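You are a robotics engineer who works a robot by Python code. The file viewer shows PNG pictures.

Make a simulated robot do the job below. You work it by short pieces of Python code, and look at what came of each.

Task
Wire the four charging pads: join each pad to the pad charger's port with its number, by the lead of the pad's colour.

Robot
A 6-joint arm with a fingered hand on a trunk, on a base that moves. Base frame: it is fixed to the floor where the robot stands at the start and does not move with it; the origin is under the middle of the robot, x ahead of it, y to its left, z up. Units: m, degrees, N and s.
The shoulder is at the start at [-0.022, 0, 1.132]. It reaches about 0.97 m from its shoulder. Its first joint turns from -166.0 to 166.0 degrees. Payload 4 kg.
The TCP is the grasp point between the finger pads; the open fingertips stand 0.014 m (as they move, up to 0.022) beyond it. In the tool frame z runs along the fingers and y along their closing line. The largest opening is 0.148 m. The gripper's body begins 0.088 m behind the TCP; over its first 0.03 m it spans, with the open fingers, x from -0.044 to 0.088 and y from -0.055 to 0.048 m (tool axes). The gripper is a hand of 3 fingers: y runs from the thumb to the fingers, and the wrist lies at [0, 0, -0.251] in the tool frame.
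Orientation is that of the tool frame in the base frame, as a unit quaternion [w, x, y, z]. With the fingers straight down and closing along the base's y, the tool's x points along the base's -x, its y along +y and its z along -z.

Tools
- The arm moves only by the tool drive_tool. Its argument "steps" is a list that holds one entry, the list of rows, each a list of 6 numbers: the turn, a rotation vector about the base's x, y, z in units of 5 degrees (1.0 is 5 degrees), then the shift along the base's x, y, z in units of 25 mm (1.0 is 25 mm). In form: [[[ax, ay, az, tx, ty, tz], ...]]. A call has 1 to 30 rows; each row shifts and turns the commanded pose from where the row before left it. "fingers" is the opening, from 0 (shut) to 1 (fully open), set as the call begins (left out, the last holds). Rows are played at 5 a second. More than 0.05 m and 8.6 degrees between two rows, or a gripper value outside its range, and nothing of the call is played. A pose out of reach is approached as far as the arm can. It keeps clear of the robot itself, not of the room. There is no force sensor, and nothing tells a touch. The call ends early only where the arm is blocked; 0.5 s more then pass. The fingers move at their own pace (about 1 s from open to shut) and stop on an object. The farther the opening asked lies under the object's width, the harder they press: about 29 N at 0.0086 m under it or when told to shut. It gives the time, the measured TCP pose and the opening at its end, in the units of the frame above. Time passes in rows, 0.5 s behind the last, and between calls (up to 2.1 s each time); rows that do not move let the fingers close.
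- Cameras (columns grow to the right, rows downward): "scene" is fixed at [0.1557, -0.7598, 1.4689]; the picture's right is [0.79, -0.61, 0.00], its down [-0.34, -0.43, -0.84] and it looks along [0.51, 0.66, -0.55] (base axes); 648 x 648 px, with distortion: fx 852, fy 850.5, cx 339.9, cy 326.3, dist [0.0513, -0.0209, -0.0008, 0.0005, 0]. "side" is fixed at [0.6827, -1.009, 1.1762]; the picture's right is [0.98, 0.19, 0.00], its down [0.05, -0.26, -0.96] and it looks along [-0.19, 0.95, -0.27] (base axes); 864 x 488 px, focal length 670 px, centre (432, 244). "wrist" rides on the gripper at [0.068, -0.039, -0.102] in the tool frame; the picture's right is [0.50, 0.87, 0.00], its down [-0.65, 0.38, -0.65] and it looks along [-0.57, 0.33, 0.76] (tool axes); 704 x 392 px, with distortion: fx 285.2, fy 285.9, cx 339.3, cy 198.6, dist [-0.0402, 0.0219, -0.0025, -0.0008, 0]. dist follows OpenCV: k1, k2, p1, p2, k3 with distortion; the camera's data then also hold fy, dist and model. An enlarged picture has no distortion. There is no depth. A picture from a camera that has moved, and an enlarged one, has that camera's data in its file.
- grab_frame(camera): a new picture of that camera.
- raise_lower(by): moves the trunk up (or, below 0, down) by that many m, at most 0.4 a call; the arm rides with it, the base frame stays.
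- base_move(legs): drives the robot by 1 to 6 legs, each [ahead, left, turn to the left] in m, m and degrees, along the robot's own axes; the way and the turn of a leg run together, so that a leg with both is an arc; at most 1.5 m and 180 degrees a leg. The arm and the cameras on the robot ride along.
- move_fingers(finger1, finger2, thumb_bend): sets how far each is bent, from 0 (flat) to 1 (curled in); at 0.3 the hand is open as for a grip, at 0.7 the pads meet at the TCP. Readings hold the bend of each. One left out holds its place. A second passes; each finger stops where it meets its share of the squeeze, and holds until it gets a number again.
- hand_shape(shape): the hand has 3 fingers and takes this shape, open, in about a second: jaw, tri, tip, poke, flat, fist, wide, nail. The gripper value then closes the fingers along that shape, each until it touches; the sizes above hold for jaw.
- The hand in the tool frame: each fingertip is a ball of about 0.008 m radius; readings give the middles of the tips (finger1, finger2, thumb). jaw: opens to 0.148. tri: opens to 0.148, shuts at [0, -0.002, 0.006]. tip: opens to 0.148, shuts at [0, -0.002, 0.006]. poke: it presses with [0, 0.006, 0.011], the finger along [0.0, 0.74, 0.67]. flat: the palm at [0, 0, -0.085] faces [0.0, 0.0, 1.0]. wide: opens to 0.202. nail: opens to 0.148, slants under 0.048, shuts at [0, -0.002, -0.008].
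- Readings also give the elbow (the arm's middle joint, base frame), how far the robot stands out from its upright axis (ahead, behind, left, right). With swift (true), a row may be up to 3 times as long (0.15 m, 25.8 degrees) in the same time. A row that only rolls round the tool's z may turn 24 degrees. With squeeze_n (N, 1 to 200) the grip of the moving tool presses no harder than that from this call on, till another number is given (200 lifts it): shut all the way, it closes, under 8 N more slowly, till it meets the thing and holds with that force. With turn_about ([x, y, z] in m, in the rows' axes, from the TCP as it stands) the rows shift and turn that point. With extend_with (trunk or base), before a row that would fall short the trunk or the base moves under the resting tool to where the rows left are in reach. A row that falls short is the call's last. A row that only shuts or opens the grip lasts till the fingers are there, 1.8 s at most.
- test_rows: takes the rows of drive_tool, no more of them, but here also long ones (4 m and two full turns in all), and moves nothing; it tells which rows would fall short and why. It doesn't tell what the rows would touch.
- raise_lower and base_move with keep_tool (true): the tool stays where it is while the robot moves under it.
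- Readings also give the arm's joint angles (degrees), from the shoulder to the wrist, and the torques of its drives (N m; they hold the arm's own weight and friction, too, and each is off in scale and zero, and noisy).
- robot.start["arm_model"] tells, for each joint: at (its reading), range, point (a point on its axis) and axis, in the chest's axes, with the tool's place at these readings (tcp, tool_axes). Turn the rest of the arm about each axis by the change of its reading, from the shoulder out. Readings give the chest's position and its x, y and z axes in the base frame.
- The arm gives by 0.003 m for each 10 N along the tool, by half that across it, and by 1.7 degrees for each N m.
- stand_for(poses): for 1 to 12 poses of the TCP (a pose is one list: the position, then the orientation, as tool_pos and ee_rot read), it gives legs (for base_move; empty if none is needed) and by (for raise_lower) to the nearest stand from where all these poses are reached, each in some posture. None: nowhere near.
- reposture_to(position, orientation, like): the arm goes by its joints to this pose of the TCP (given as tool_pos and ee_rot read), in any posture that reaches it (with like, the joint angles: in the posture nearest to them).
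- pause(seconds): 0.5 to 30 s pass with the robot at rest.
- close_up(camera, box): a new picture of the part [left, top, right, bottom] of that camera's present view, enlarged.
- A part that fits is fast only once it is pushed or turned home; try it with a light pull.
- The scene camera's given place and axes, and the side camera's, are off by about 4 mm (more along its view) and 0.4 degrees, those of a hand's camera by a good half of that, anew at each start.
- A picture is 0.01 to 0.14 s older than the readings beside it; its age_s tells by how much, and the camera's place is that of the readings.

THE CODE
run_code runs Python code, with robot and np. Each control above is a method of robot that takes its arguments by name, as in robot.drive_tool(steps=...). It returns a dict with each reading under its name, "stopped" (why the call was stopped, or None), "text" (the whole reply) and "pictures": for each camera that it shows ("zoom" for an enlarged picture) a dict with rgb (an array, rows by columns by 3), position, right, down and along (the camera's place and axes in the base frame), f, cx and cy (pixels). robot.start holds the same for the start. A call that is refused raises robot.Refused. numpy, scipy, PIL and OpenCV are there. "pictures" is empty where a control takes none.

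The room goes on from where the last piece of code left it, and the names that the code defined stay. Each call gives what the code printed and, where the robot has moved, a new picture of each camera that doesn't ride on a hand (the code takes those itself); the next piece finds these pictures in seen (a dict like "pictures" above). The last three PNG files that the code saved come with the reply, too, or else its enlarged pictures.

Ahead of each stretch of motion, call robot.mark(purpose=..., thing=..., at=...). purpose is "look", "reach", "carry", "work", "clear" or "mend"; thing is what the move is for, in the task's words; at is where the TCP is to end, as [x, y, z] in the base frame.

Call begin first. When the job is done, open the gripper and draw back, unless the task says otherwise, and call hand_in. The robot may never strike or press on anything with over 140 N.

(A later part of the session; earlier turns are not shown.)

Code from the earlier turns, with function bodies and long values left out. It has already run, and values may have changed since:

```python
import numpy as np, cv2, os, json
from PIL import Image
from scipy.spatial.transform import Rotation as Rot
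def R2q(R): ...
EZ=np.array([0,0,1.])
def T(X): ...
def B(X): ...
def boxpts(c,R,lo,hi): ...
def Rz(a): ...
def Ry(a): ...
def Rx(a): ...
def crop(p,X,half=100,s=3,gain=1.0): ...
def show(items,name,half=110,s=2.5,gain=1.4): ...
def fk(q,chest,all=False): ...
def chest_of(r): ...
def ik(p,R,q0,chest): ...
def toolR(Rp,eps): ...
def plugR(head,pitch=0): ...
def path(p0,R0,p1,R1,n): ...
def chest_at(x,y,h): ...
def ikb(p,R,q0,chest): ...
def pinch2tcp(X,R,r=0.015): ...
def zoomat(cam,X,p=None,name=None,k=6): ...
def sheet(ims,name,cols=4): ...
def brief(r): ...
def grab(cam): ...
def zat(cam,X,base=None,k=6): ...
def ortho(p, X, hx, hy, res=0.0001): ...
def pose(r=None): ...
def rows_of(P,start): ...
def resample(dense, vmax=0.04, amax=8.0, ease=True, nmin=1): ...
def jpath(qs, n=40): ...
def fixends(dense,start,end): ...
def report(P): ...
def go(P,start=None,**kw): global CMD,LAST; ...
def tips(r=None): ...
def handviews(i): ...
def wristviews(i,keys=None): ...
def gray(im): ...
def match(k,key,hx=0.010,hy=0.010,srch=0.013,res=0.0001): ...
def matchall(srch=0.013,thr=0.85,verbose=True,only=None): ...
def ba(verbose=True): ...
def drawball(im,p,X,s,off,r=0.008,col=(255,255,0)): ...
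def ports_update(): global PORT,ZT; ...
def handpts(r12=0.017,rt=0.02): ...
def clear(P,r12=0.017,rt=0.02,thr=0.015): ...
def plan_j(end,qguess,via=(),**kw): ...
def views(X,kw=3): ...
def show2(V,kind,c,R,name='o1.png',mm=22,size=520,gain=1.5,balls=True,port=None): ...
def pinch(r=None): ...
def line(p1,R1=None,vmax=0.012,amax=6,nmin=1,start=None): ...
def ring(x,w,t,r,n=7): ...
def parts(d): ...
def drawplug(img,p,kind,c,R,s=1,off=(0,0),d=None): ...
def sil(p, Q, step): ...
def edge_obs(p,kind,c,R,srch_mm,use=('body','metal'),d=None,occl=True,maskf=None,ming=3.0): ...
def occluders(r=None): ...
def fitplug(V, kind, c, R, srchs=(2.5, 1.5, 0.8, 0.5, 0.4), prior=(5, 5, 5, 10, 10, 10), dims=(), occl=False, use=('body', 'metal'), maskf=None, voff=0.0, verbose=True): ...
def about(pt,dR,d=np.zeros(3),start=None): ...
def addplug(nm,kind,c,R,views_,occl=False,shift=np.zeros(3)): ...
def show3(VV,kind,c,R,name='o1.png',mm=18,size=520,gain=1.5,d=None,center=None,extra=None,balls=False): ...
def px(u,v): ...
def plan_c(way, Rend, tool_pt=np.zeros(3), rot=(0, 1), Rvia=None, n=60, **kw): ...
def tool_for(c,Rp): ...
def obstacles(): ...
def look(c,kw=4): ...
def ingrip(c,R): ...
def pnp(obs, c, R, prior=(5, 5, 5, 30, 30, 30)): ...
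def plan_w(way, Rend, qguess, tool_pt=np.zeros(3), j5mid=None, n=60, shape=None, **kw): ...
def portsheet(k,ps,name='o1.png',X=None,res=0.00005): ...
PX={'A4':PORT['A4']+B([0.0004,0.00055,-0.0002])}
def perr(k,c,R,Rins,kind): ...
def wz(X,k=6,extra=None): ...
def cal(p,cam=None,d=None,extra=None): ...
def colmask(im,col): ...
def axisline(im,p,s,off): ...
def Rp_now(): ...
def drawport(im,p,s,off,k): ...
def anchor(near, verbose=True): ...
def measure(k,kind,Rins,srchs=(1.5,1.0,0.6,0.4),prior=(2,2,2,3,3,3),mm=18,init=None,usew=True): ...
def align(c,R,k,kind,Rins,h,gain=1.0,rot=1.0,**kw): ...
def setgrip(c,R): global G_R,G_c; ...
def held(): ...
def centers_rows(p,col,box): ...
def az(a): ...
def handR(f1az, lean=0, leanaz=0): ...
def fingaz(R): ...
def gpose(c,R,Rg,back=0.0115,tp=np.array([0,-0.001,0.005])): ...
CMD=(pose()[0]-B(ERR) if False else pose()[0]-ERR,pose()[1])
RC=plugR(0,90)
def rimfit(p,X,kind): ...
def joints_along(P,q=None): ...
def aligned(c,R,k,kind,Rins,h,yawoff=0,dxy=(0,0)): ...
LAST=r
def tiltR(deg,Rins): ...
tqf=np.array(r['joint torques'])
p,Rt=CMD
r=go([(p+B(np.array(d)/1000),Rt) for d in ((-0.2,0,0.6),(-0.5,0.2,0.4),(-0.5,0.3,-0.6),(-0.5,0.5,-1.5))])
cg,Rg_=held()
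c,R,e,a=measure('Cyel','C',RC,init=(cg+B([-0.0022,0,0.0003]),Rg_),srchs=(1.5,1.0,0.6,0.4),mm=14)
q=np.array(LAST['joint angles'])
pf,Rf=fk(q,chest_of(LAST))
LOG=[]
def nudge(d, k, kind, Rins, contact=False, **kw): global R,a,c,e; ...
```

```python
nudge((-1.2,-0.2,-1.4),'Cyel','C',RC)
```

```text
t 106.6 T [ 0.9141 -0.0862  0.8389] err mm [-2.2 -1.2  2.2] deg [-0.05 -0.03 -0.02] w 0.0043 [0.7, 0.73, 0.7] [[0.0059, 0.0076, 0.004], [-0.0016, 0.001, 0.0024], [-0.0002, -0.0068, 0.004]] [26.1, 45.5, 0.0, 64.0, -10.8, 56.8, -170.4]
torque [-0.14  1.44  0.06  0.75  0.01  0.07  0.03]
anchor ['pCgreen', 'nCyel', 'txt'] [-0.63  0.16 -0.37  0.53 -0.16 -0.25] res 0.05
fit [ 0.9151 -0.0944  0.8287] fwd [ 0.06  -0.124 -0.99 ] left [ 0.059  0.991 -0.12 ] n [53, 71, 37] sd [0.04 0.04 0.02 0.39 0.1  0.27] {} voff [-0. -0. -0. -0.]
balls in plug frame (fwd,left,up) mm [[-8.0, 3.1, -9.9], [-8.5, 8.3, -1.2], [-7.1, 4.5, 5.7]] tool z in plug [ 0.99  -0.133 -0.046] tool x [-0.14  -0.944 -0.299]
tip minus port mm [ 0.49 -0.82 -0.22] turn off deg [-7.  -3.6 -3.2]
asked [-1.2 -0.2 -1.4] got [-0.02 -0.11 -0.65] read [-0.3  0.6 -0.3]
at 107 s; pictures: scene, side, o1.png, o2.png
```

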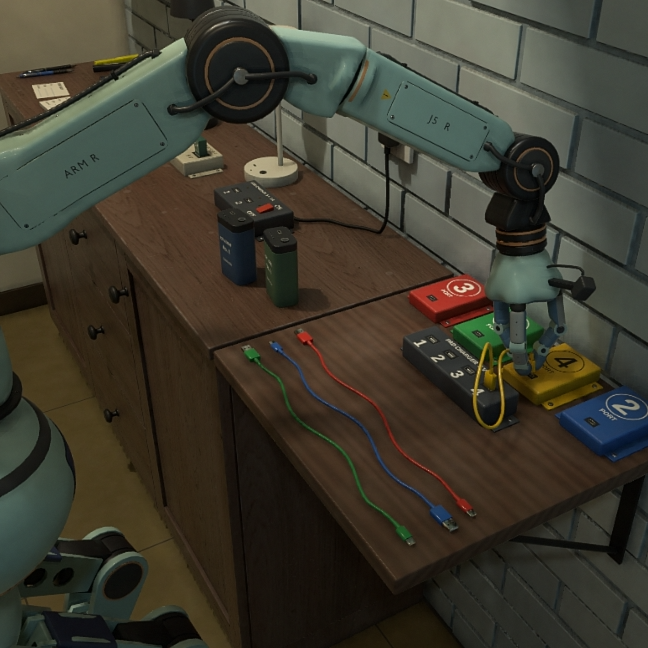

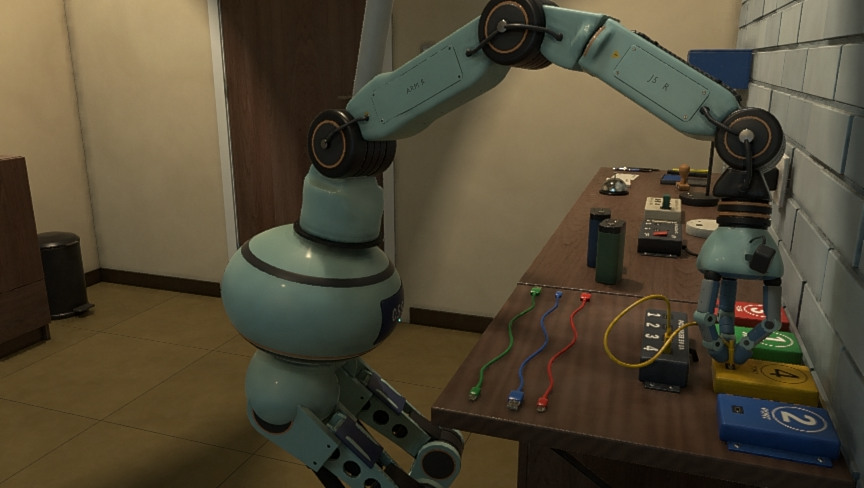

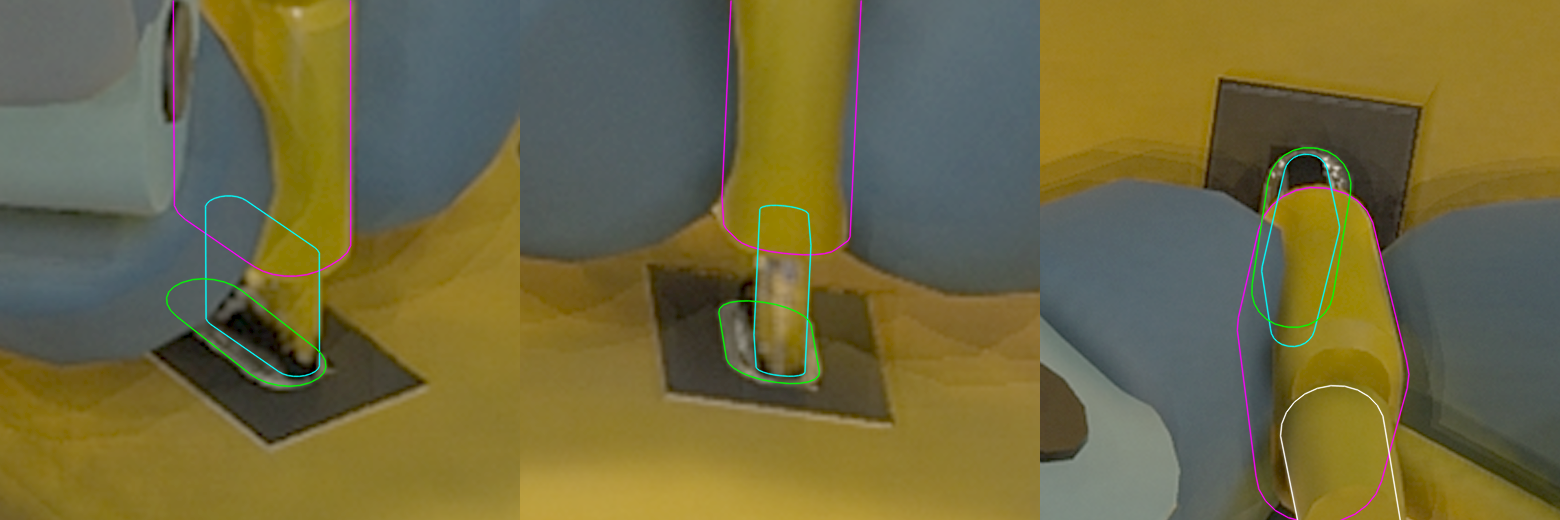

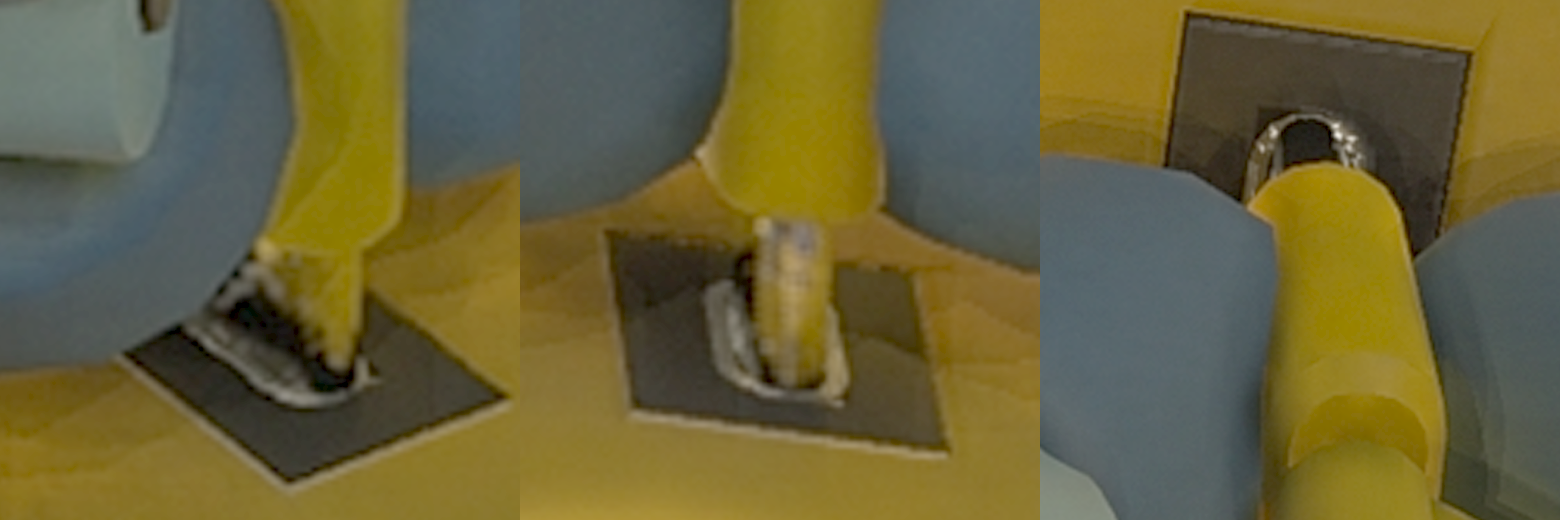

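```python
nudge((0.4,1.5,0.0),'Cyel','C',RC)
```

```text
t 107.1 T [ 0.9137 -0.0839  0.8377] err mm [-3.  -0.3  1. ] deg [-0.05 -0.03 -0.02] w 0.0043 [0.7, 0.73, 0.7] [[0.0059, 0.0076, 0.004], [-0.0016, 0.001, 0.0024], [-0.0002, -0.0068, 0.004]] [26.0, 45.4, 0.0, 64.1, -10.9, 56.8, -170.2]
torque [-0.79  1.67 -0.22  0.02  0.35  0.2   0.01]
anchor ['pCgreen', 'nCyel', 'txt'] [ 0.26 -0.56 -0.38 -0.93 -0.89 -1.54] res 0.07
fit [ 0.9149 -0.094   0.8286] fwd [ 0.07  -0.184 -0.98 ] left [ 0.028  0.983 -0.183] n [60, 76, 40] sd [0.04 0.04 0.02 0.42 0.1  0.25] {} voff [-0. -0. -0. -0.]
balls in plug frame (fwd,left,up) mm [[-7.7, 5.0, -10.0], [-8.4, 9.9, -1.2], [-6.6, 5.9, 5.5]] tool z in plug [ 0.996 -0.071 -0.063] tool x [-0.087 -0.939 -0.331]
tip minus port mm [ 0.4  -0.82 -0.29] turn off deg [-10.6  -4.2  -1.2]
asked [0.4 1.5 0. ] got [-0.09  0.01 -0.07] read [-0.4  2.4 -1.2]
at 107 s; pictures: scene, side, o1.png, o2.png
```

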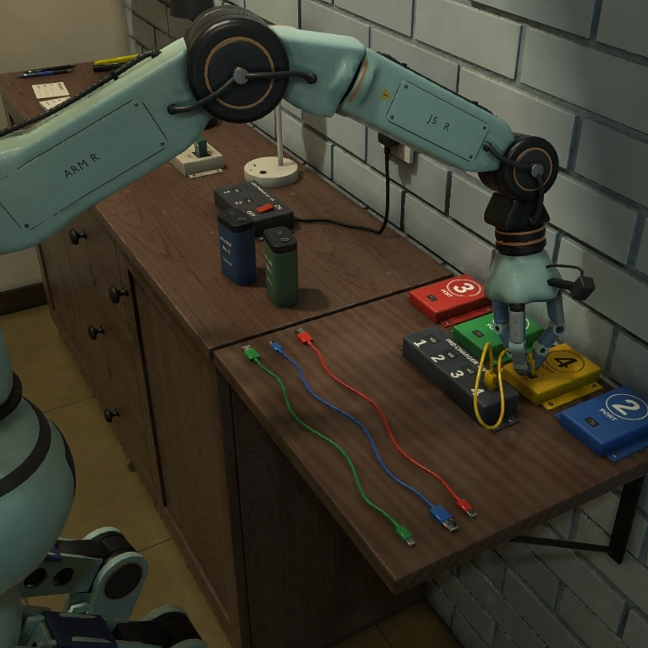

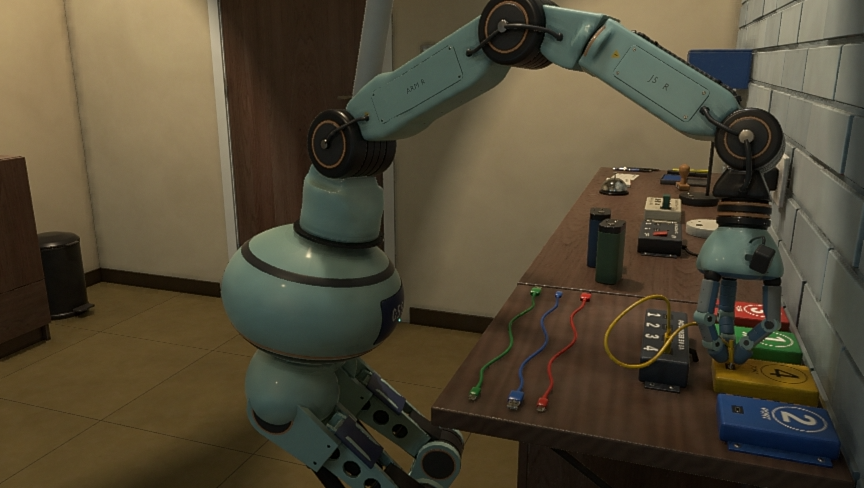

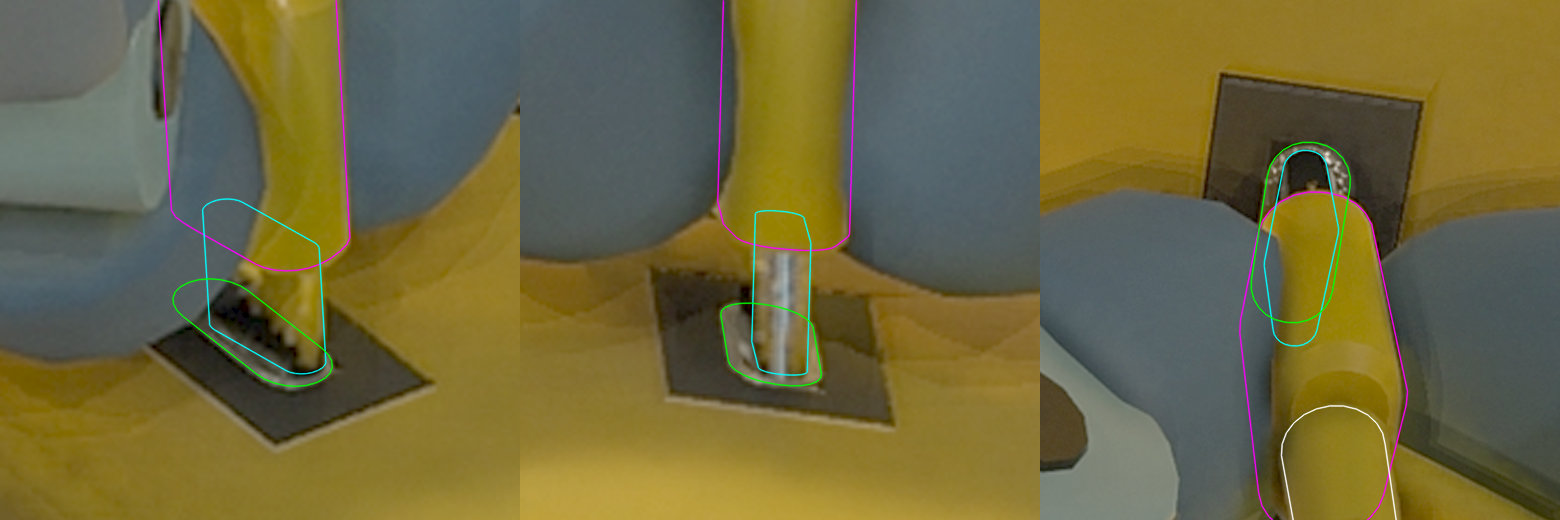

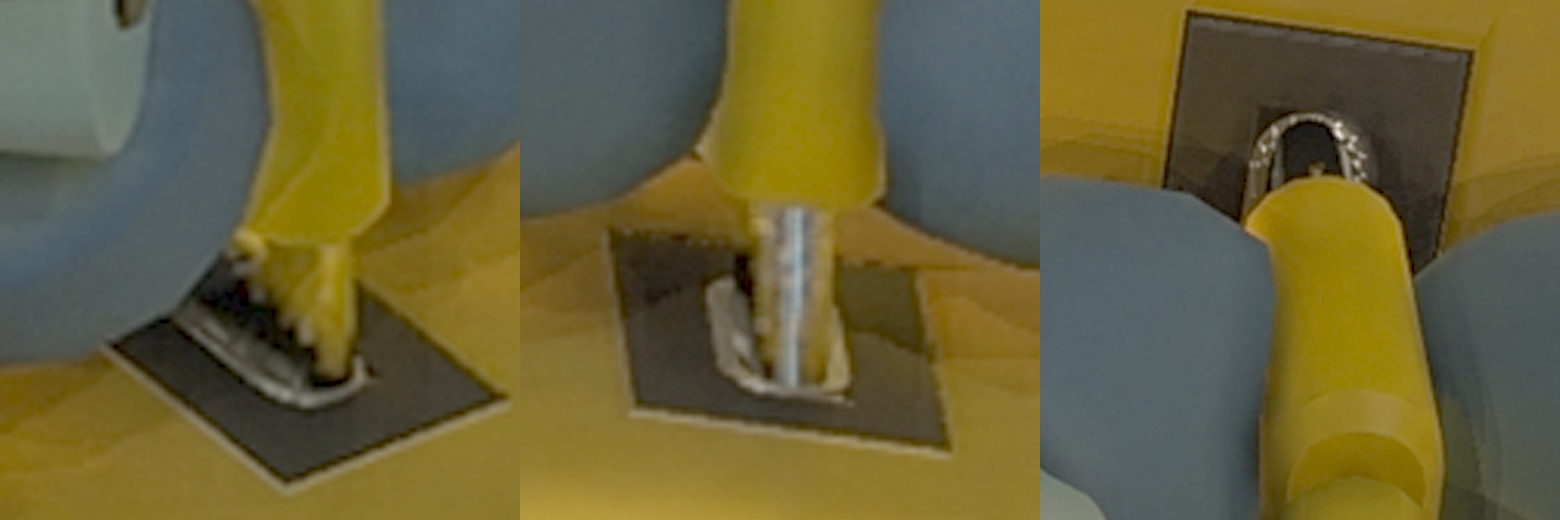

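```python
p,Rt=CMD
r=go([(p+B(np.array(d)/1000),Rt) for d in ((0.4,0,0.8),(0.5,0,1.3),(0.5,0,0.6),(0.5,-0.1,-0.8))]);print(np.array(r['joint torques'])-tqf)
c,R,e,a=measure('Cyel','C',RC,init=(c+B([0,0.0003,-0.0006]),tiltR(-8,RC)),srchs=(1.5,1.0,0.6,0.4),mm=14)
```

```text
t 108.1 T [ 0.9156 -0.0839  0.8381] err mm [-1.6 -0.3  2.2] deg [-0.05 -0.04 -0.12] w 0.0043 [0.7, 0.73, 0.7] [[0.0059, 0.0076, 0.004], [-0.0016, 0.001, 0.0024], [-0.0002, -0.0068, 0.004]] [26.0, 45.7, 0.0, 63.7, -10.9, 57.0, -170.3]
[-0.69  1.    0.06  0.19  0.23 -0.41  0.05]
anchor ['pCgreen', 'nCyel', 'txt'] [-0.03 -0.37 -0.7  -0.43 -0.33 -0.74] res 0.05
fit [ 0.9152 -0.0939  0.8285] fwd [ 0.029 -0.169 -0.985] left [ 0.059  0.984 -0.167] n [55, 71, 41] sd [0.04 0.04 0.02 0.41 0.1  0.27] {} voff [-0. -0. -0. -0.]
balls in plug frame (fwd,left,up) mm [[-7.6, 4.7, -8.8], [-8.6, 9.9, -0.2], [-7.2, 6.1, 6.7]] tool z in plug [ 0.996 -0.086 -0.019] tool x [-0.087 -0.948 -0.307]
tip minus port mm [ 0.37 -0.64 -0.38] turn off deg [-9.7 -1.9 -3.2]
at 108 s; pictures: scene, side, o1.png, o2.png
```

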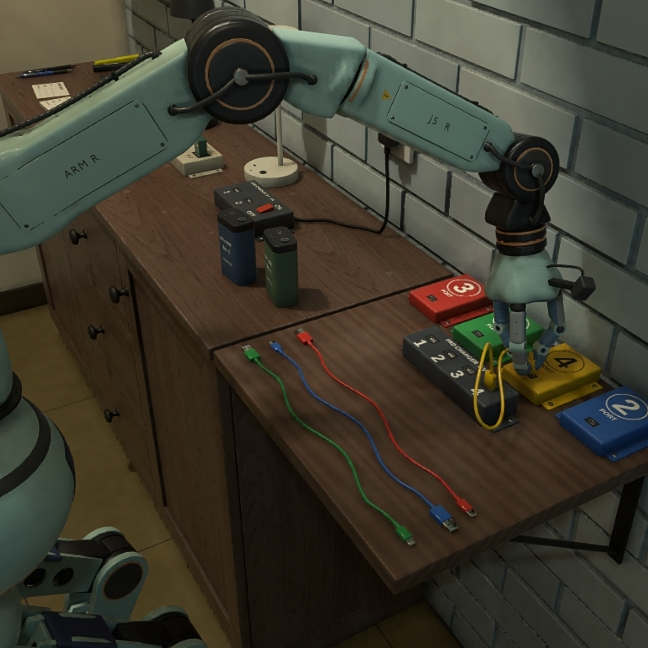

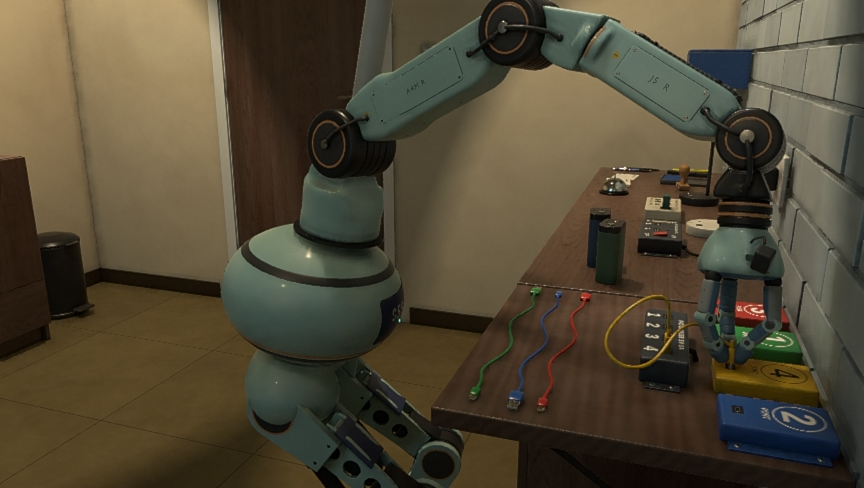

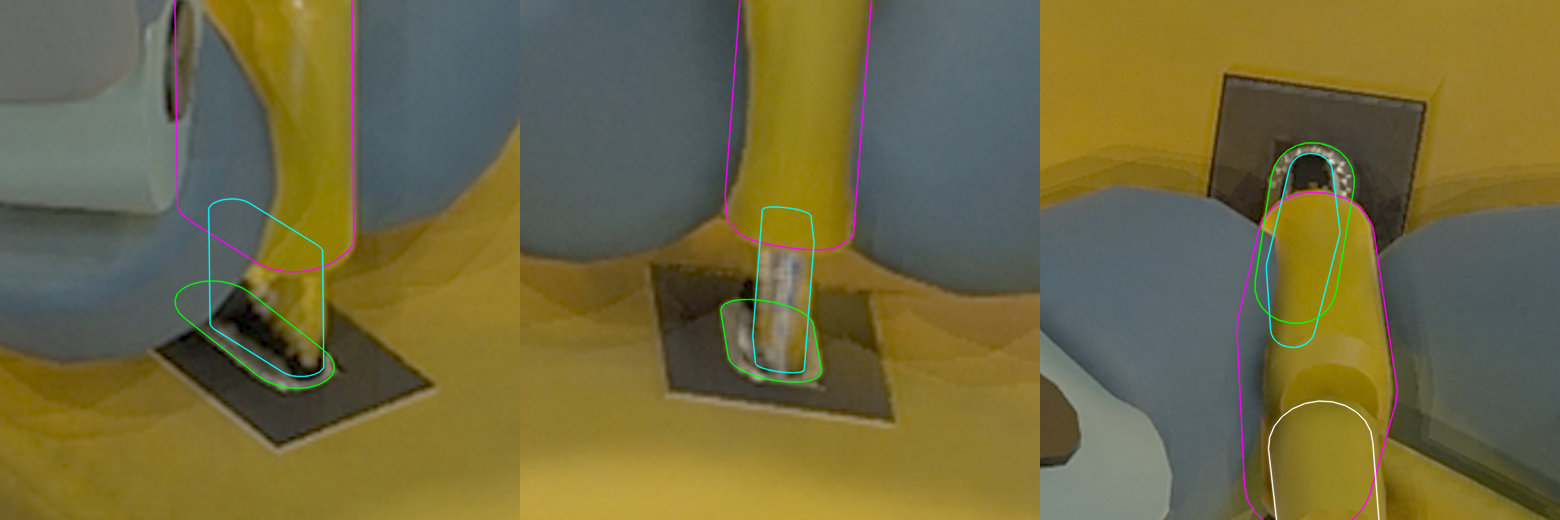

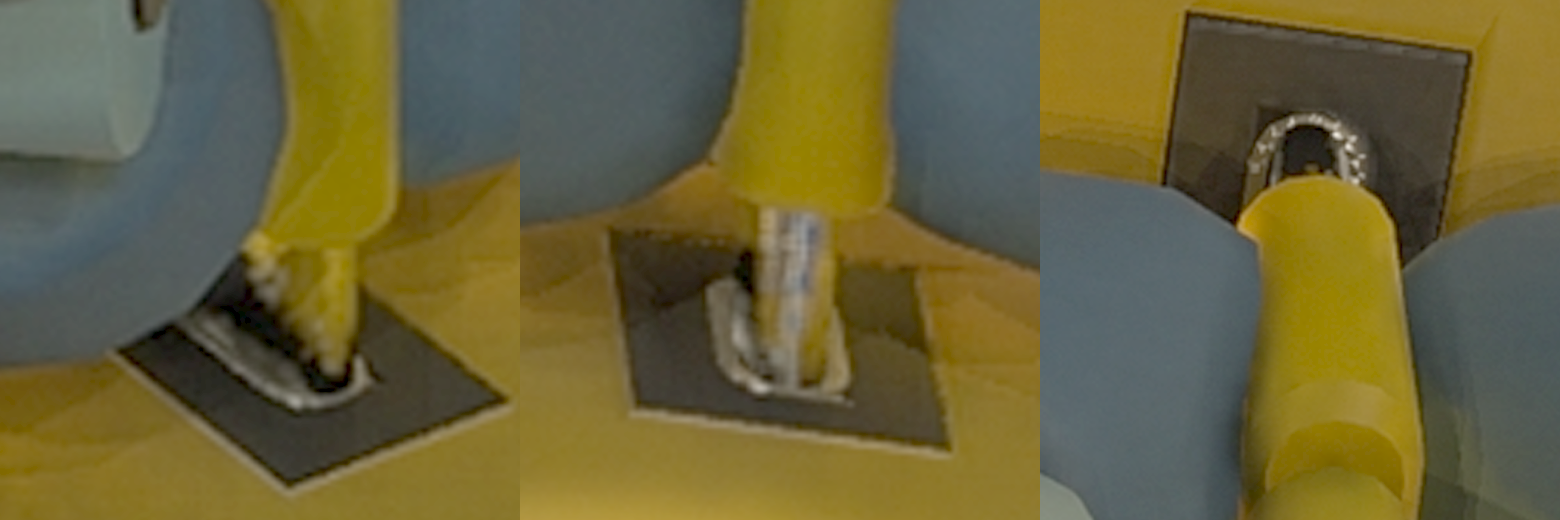

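```python
nudge((-0.1,0.5,1.5),'Cyel','C',RC)
```

```text
t 108.4 T [ 0.9152 -0.0835  0.8382] err mm [-2.  -0.4  0.8] deg [-0.05 -0.03 -0.02] w 0.0043 [0.7, 0.73, 0.7] [[0.0059, 0.0076, 0.004], [-0.0016, 0.001, 0.0024], [-0.0002, -0.0068, 0.004]] [25.9, 45.5, 0.0, 64.0, -10.9, 56.9, -170.2]
torque [-0.74 -0.08  0.04 -0.29  0.43  0.08 -0.07]
anchor ['pCgreen', 'pCyel', 'nCyel', 'txt'] [-0.32 -0.44 -0.46 -0.31 -0.35 -0.63] res 0.06
fit [ 0.915  -0.0939  0.8284] fwd [ 0.058 -0.192 -0.98 ] left [ 0.063  0.98  -0.188] n [53, 72, 40] sd [0.04 0.04 0.02 0.4  0.1  0.27] {} voff [-0. -0. -0. -0.]
balls in plug frame (fwd,left,up) mm [[-8.2, 4.7, -8.9], [-9.1, 9.9, -0.3], [-7.4, 6.2, 6.6]] tool z in plug [ 0.997 -0.065 -0.048] tool x [-0.076 -0.951 -0.299]
tip minus port mm [ 0.43 -0.72 -0.46] turn off deg [-11.   -3.6  -3.3]
asked [-0.1  0.5  1.5] got [ 0.06 -0.08 -0.08] read [-0.5  0.3  0.1]
at 108 s; pictures: scene, side, o1.png, o2.png
```

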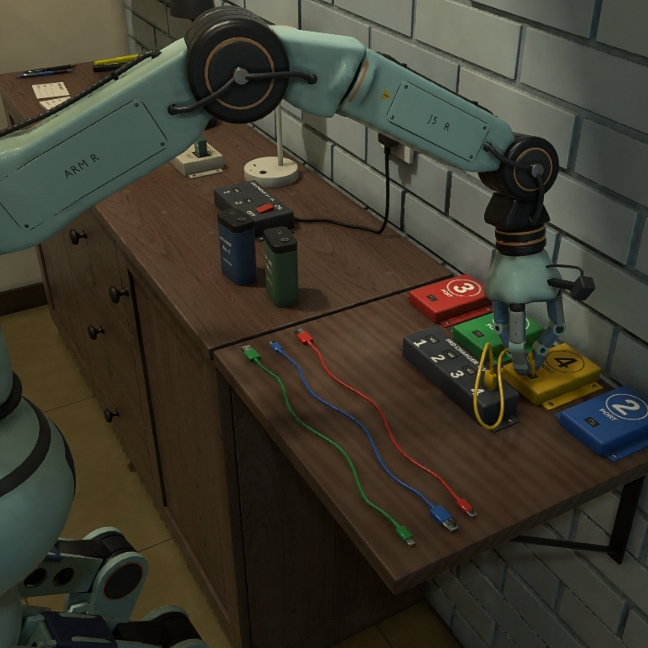

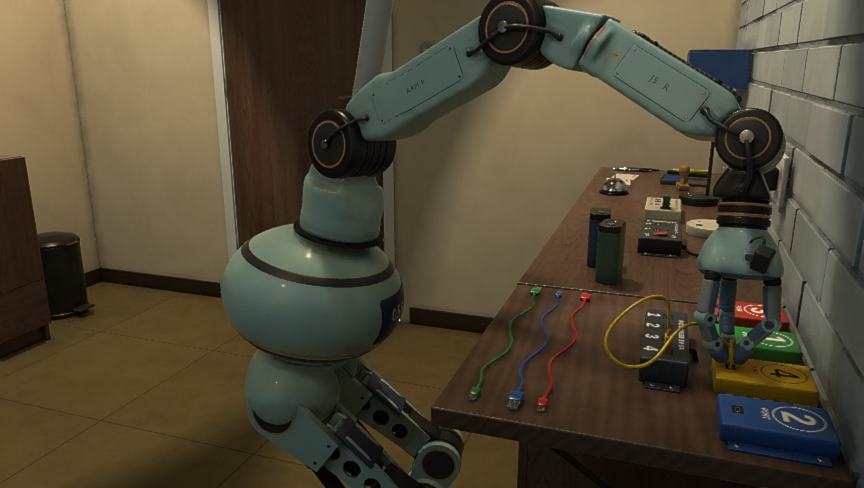

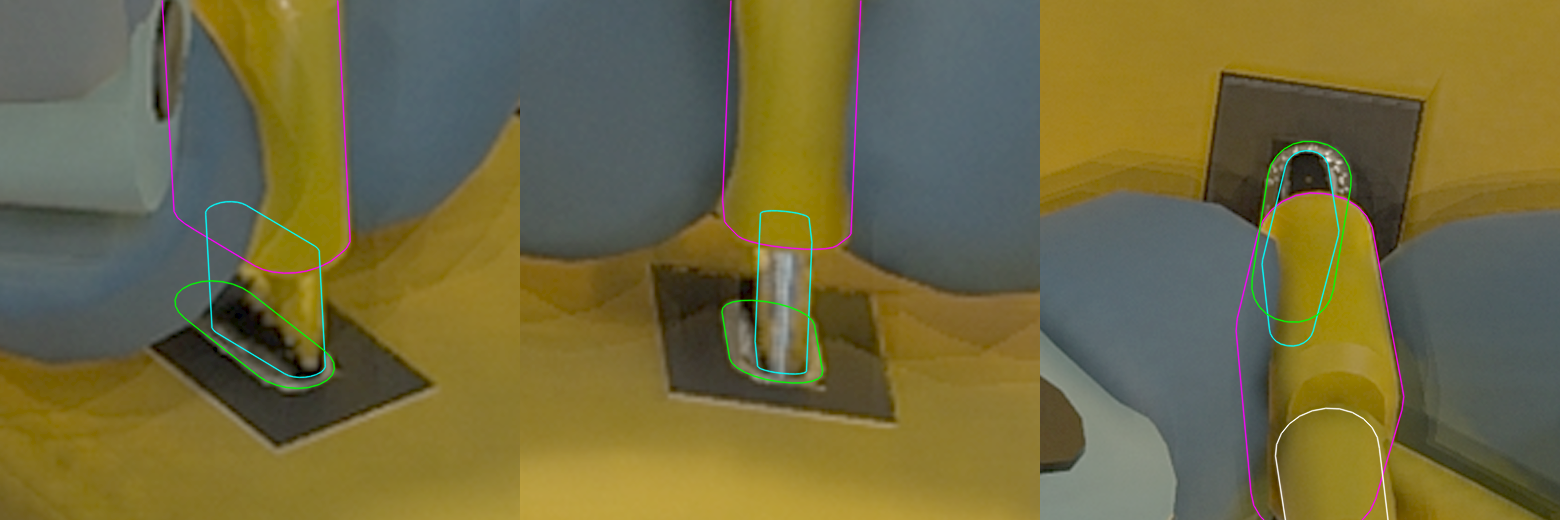

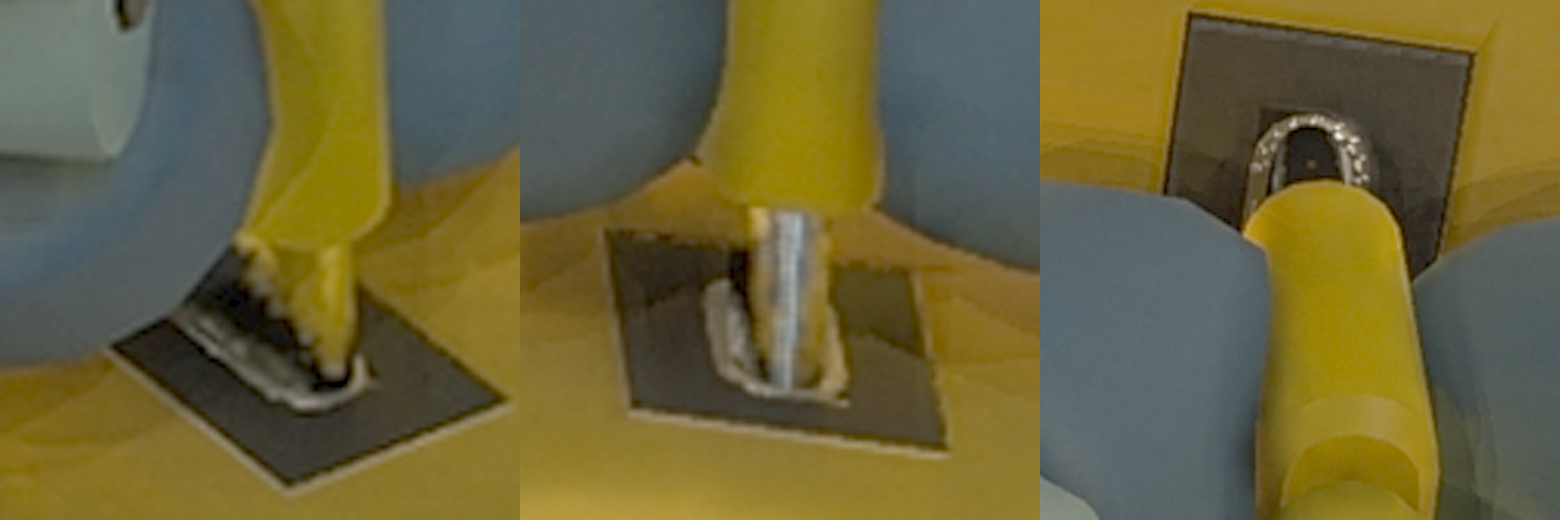

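```python
nudge((0.3,0.0,0.8),'Cyel','C',RC)
```

```text
t 108.8 T [ 0.9143 -0.084   0.8392] err mm [-3.1 -0.9  1. ] deg [ 0.04  0.04 -0.03] w 0.0043 [0.7, 0.73, 0.7] [[0.0059, 0.0076, 0.004], [-0.0016, 0.001, 0.0024], [-0.0002, -0.0068, 0.004]] [25.9, 45.5, 0.0, 63.7, -10.9, 57.1, -170.2]
torque [-1.26 -0.37 -0.18 -1.06  0.42 -0.31  0.04]
anchor ['pCgreen', 'pCyel', 'nCyel', 'txt'] [-0.52 -1.11 -0.13 -0.3  -0.32  0.59] res 0.08
fit [ 0.9152 -0.0934  0.8289] fwd [ 0.026 -0.164 -0.986] left [ 0.081  0.983 -0.162] n [57, 81, 41] sd [0.04 0.03 0.02 0.39 0.09 0.23] {} voff [-0.  0. -0. -0.]
balls in plug frame (fwd,left,up) mm [[-8.1, 3.7, -10.3], [-9.1, 9.2, -1.8], [-7.8, 5.5, 5.3]] tool z in plug [ 0.996 -0.089 -0.014] tool x [-0.09  -0.955 -0.284]
tip minus port mm [ 0.44 -0.09  0.02] turn off deg [-9.4 -1.9 -4.5]
asked [0.3 0.  0.8] got [0.01 0.63 0.48] read [-0.8 -0.4  1. ]
at 109 s; pictures: scene, side, o1.png, o2.png
```

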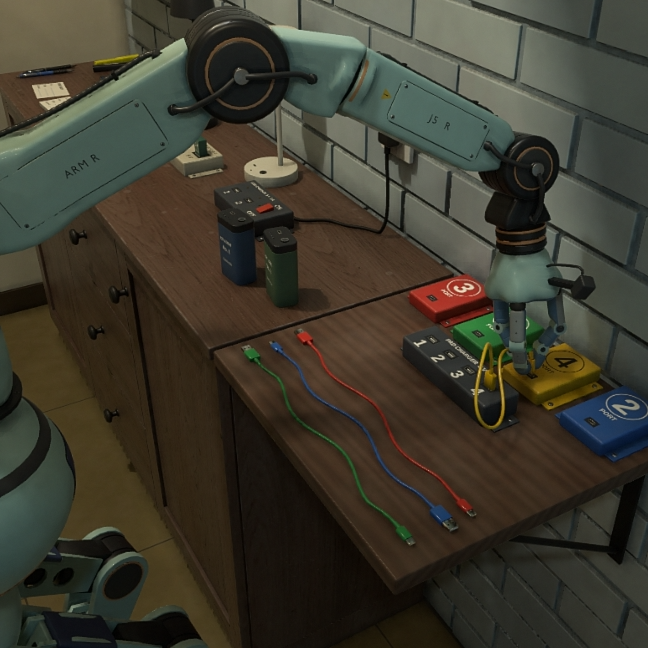

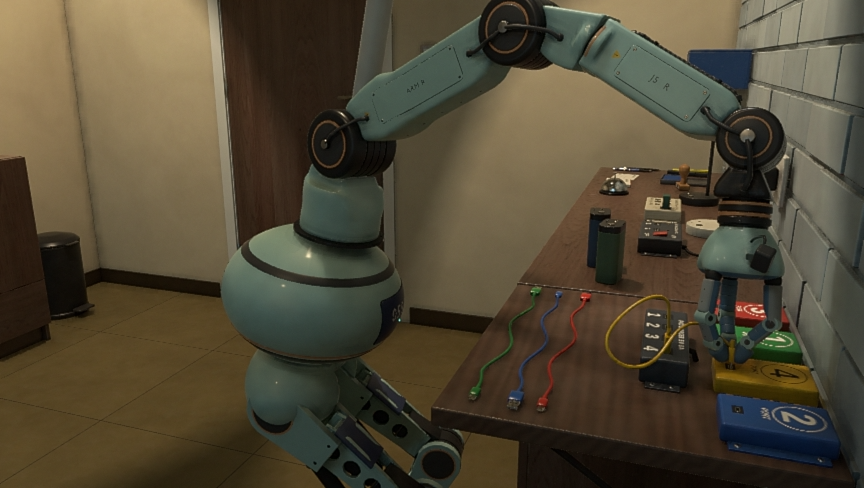

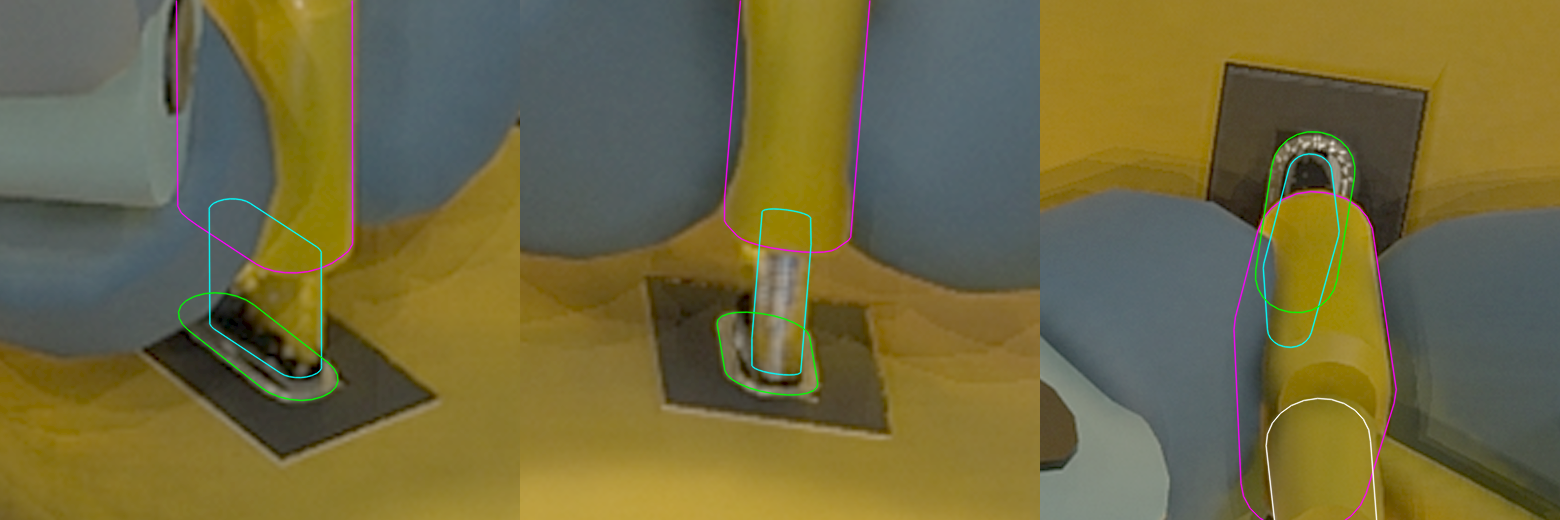

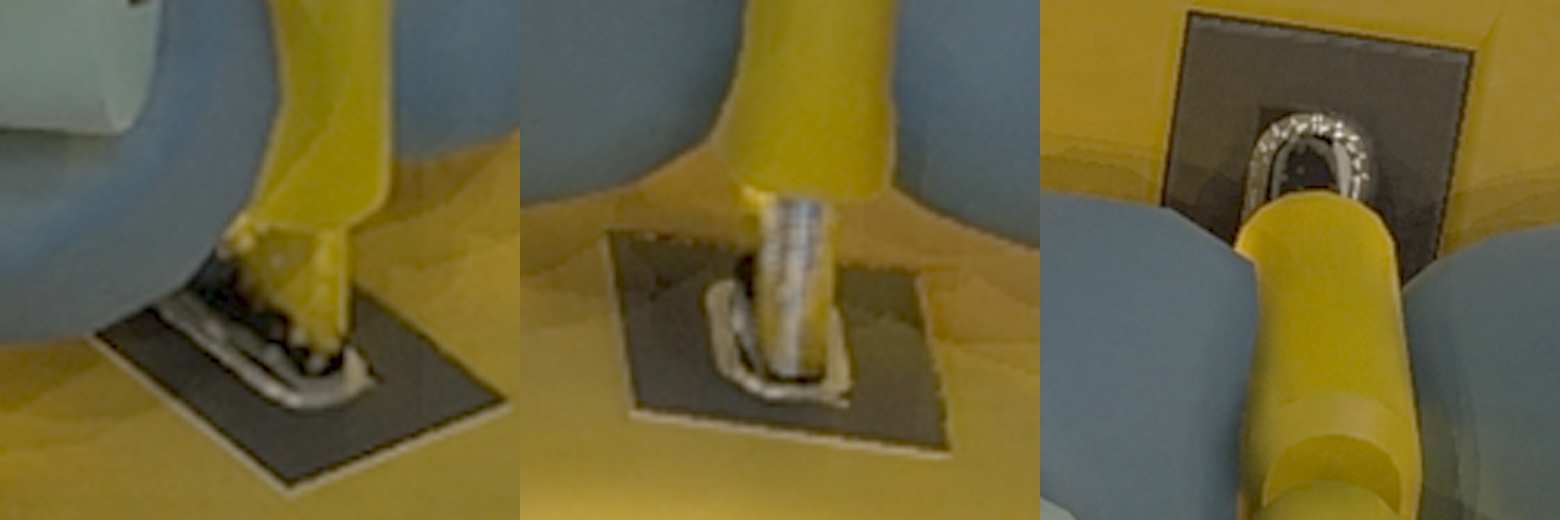

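```python
nudge((0.0,0.0,-2.4),'Cyel','C',RC)
```

```text
t 109.3 T [ 0.9143 -0.084   0.8399] err mm [-3.1 -0.9  4.1] deg [-0.05 -0.04 -0.12] w 0.0043 [0.7, 0.73, 0.7] [[0.0059, 0.0076, 0.004], [-0.0016, 0.001, 0.0024], [-0.0002, -0.0068, 0.004]] [25.9, 45.6, 0.0, 63.7, -10.9, 57.0, -170.2]
torque [-1.05  1.32 -0.01 -0.17  0.29 -0.52  0.03]
anchor ['pCgreen', 'pCyel', 'nCyel', 'txt'] [ 0.13 -0.15 -0.72  0.35 -1.4  -0.48] res 0.06
fit [ 0.9154 -0.093   0.8286] fwd [ 0.013 -0.176 -0.984] left [ 0.098  0.98  -0.174] n [56, 70, 40] sd [0.04 0.03 0.02 0.42 0.1  0.24] {} voff [-0. -0. -0. -0.]
balls in plug frame (fwd,left,up) mm [[-9.1, 2.9, -10.5], [-10.2, 8.4, -2.1], [-8.9, 4.8, 5.0]] tool z in plug [ 0.997 -0.078 -0.001] tool x [-0.075 -0.96  -0.27 ]
tip minus port mm [ 0.49  0.23 -0.33] turn off deg [-10.1  -1.3  -5.6]
asked [ 0.   0.  -2.4] got [ 0.05  0.32 -0.35] read [0.  0.  0.7]
at 109 s; pictures: scene, side, o1.png, o2.png
```

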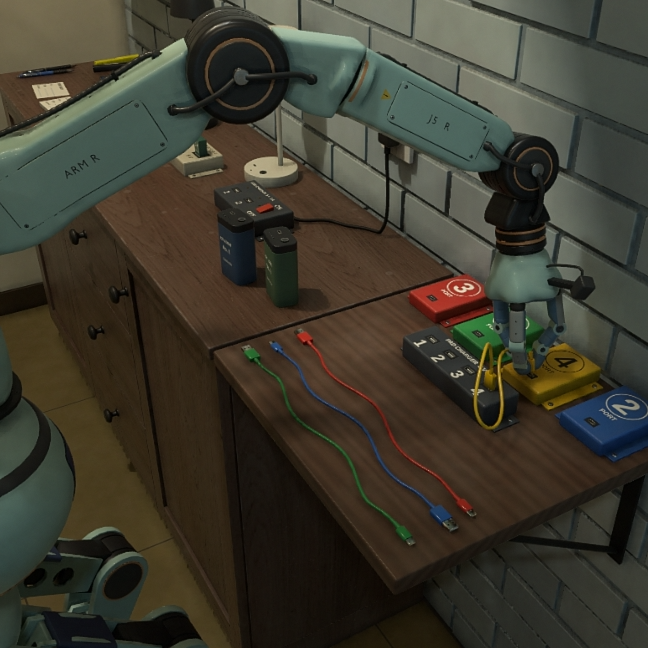

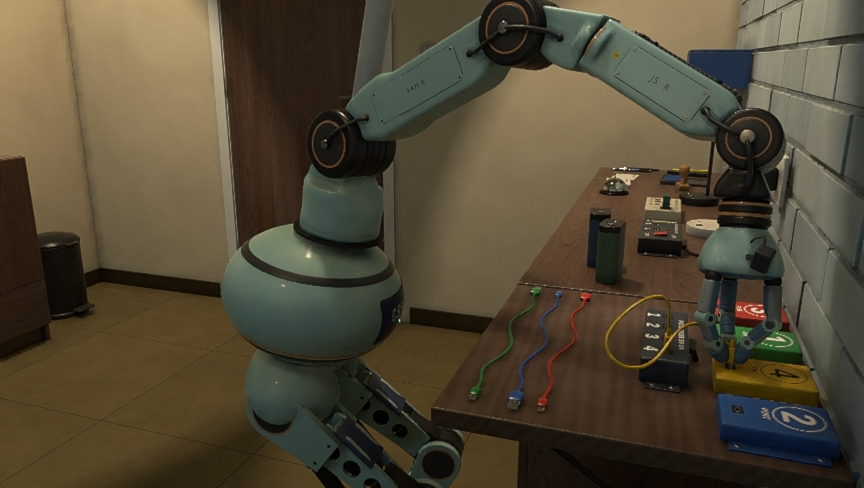

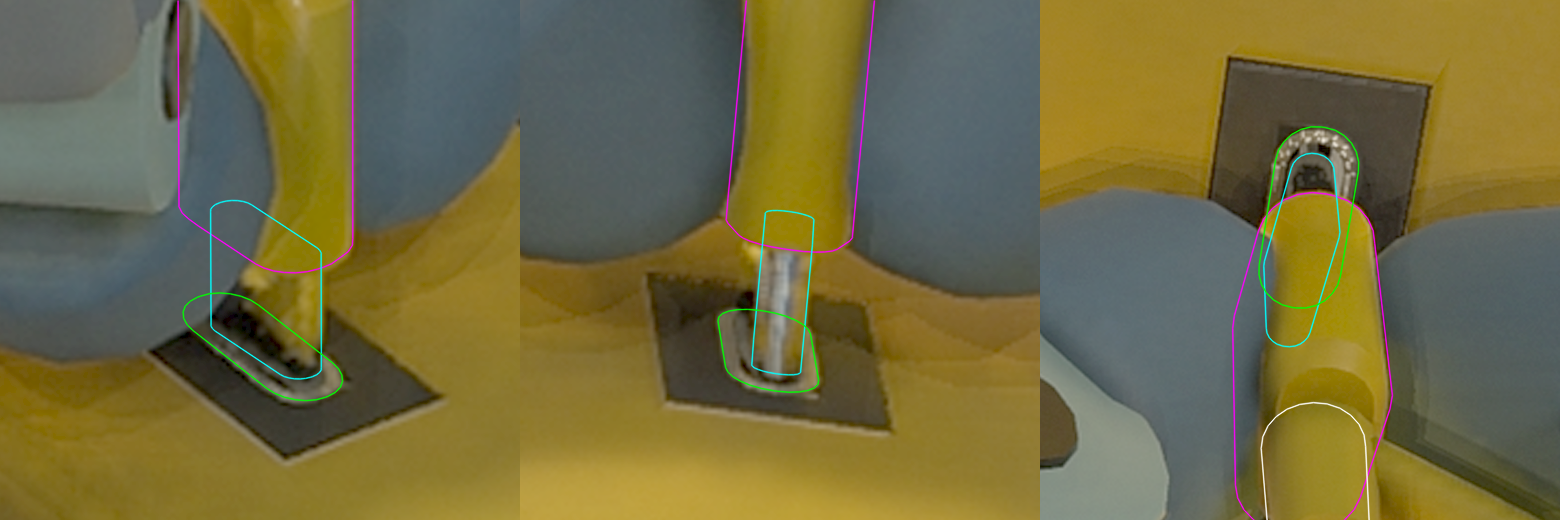

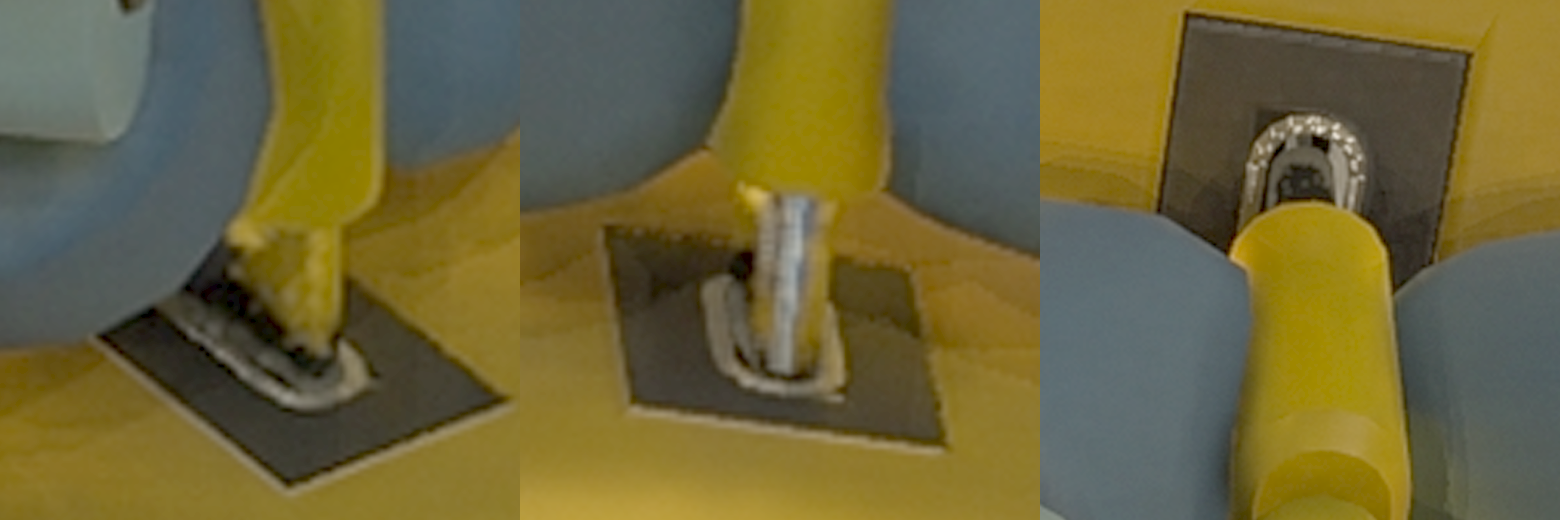

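```python
S=zat('side',c);x=anchor(PX['Cyel']);Wv=wz(c+EZ*0.012,6,x);Sc=zat('scene',c)
ims=[]
for dy in (None,0,5.6,11):
    Rr=R@Rx(-(dy or 0));near=c-R[:,1]*0.003;cc=near+Rr[:,1]*0.003
    show3([S],None if dy is None else 'C',cc,Rr,mm=6,size=480,center=c+R[:,0]*0.003,gain=2.0,name='tmp.png');ims.append(np.array(Image.open('tmp.png')))
    print(dy,T(Rr[:,1]))
for dy in (None,0,5.6,11):
    Rr=R@Rx(-(dy or 0));near=c-R[:,1]*0.003;cc=near+Rr[:,1]*0.003
    show3([Wv],None if dy is None else 'C',cc,Rr,mm=12,size=480,center=c-R[:,0]*0.011,gain=2.0,name='tmp.png');ims.append(np.array(Image.open('tmp.png')))
sheet(ims,'o1.png',4)
```

```text
anchor ['pCgreen', 'pCyel', 'nCyel', 'txt'] [ 0.13 -0.16 -0.72  0.35 -1.4  -0.48] res 0.06
None [ 0.0982  0.9799 -0.1739]
0 [ 0.0982  0.9799 -0.1739]
5.6 [ 0.0006  0.9844 -0.1761]
11 [-0.0935  0.9798 -0.1765]
at 109 s; pictures: tmp.png, o1.png
```

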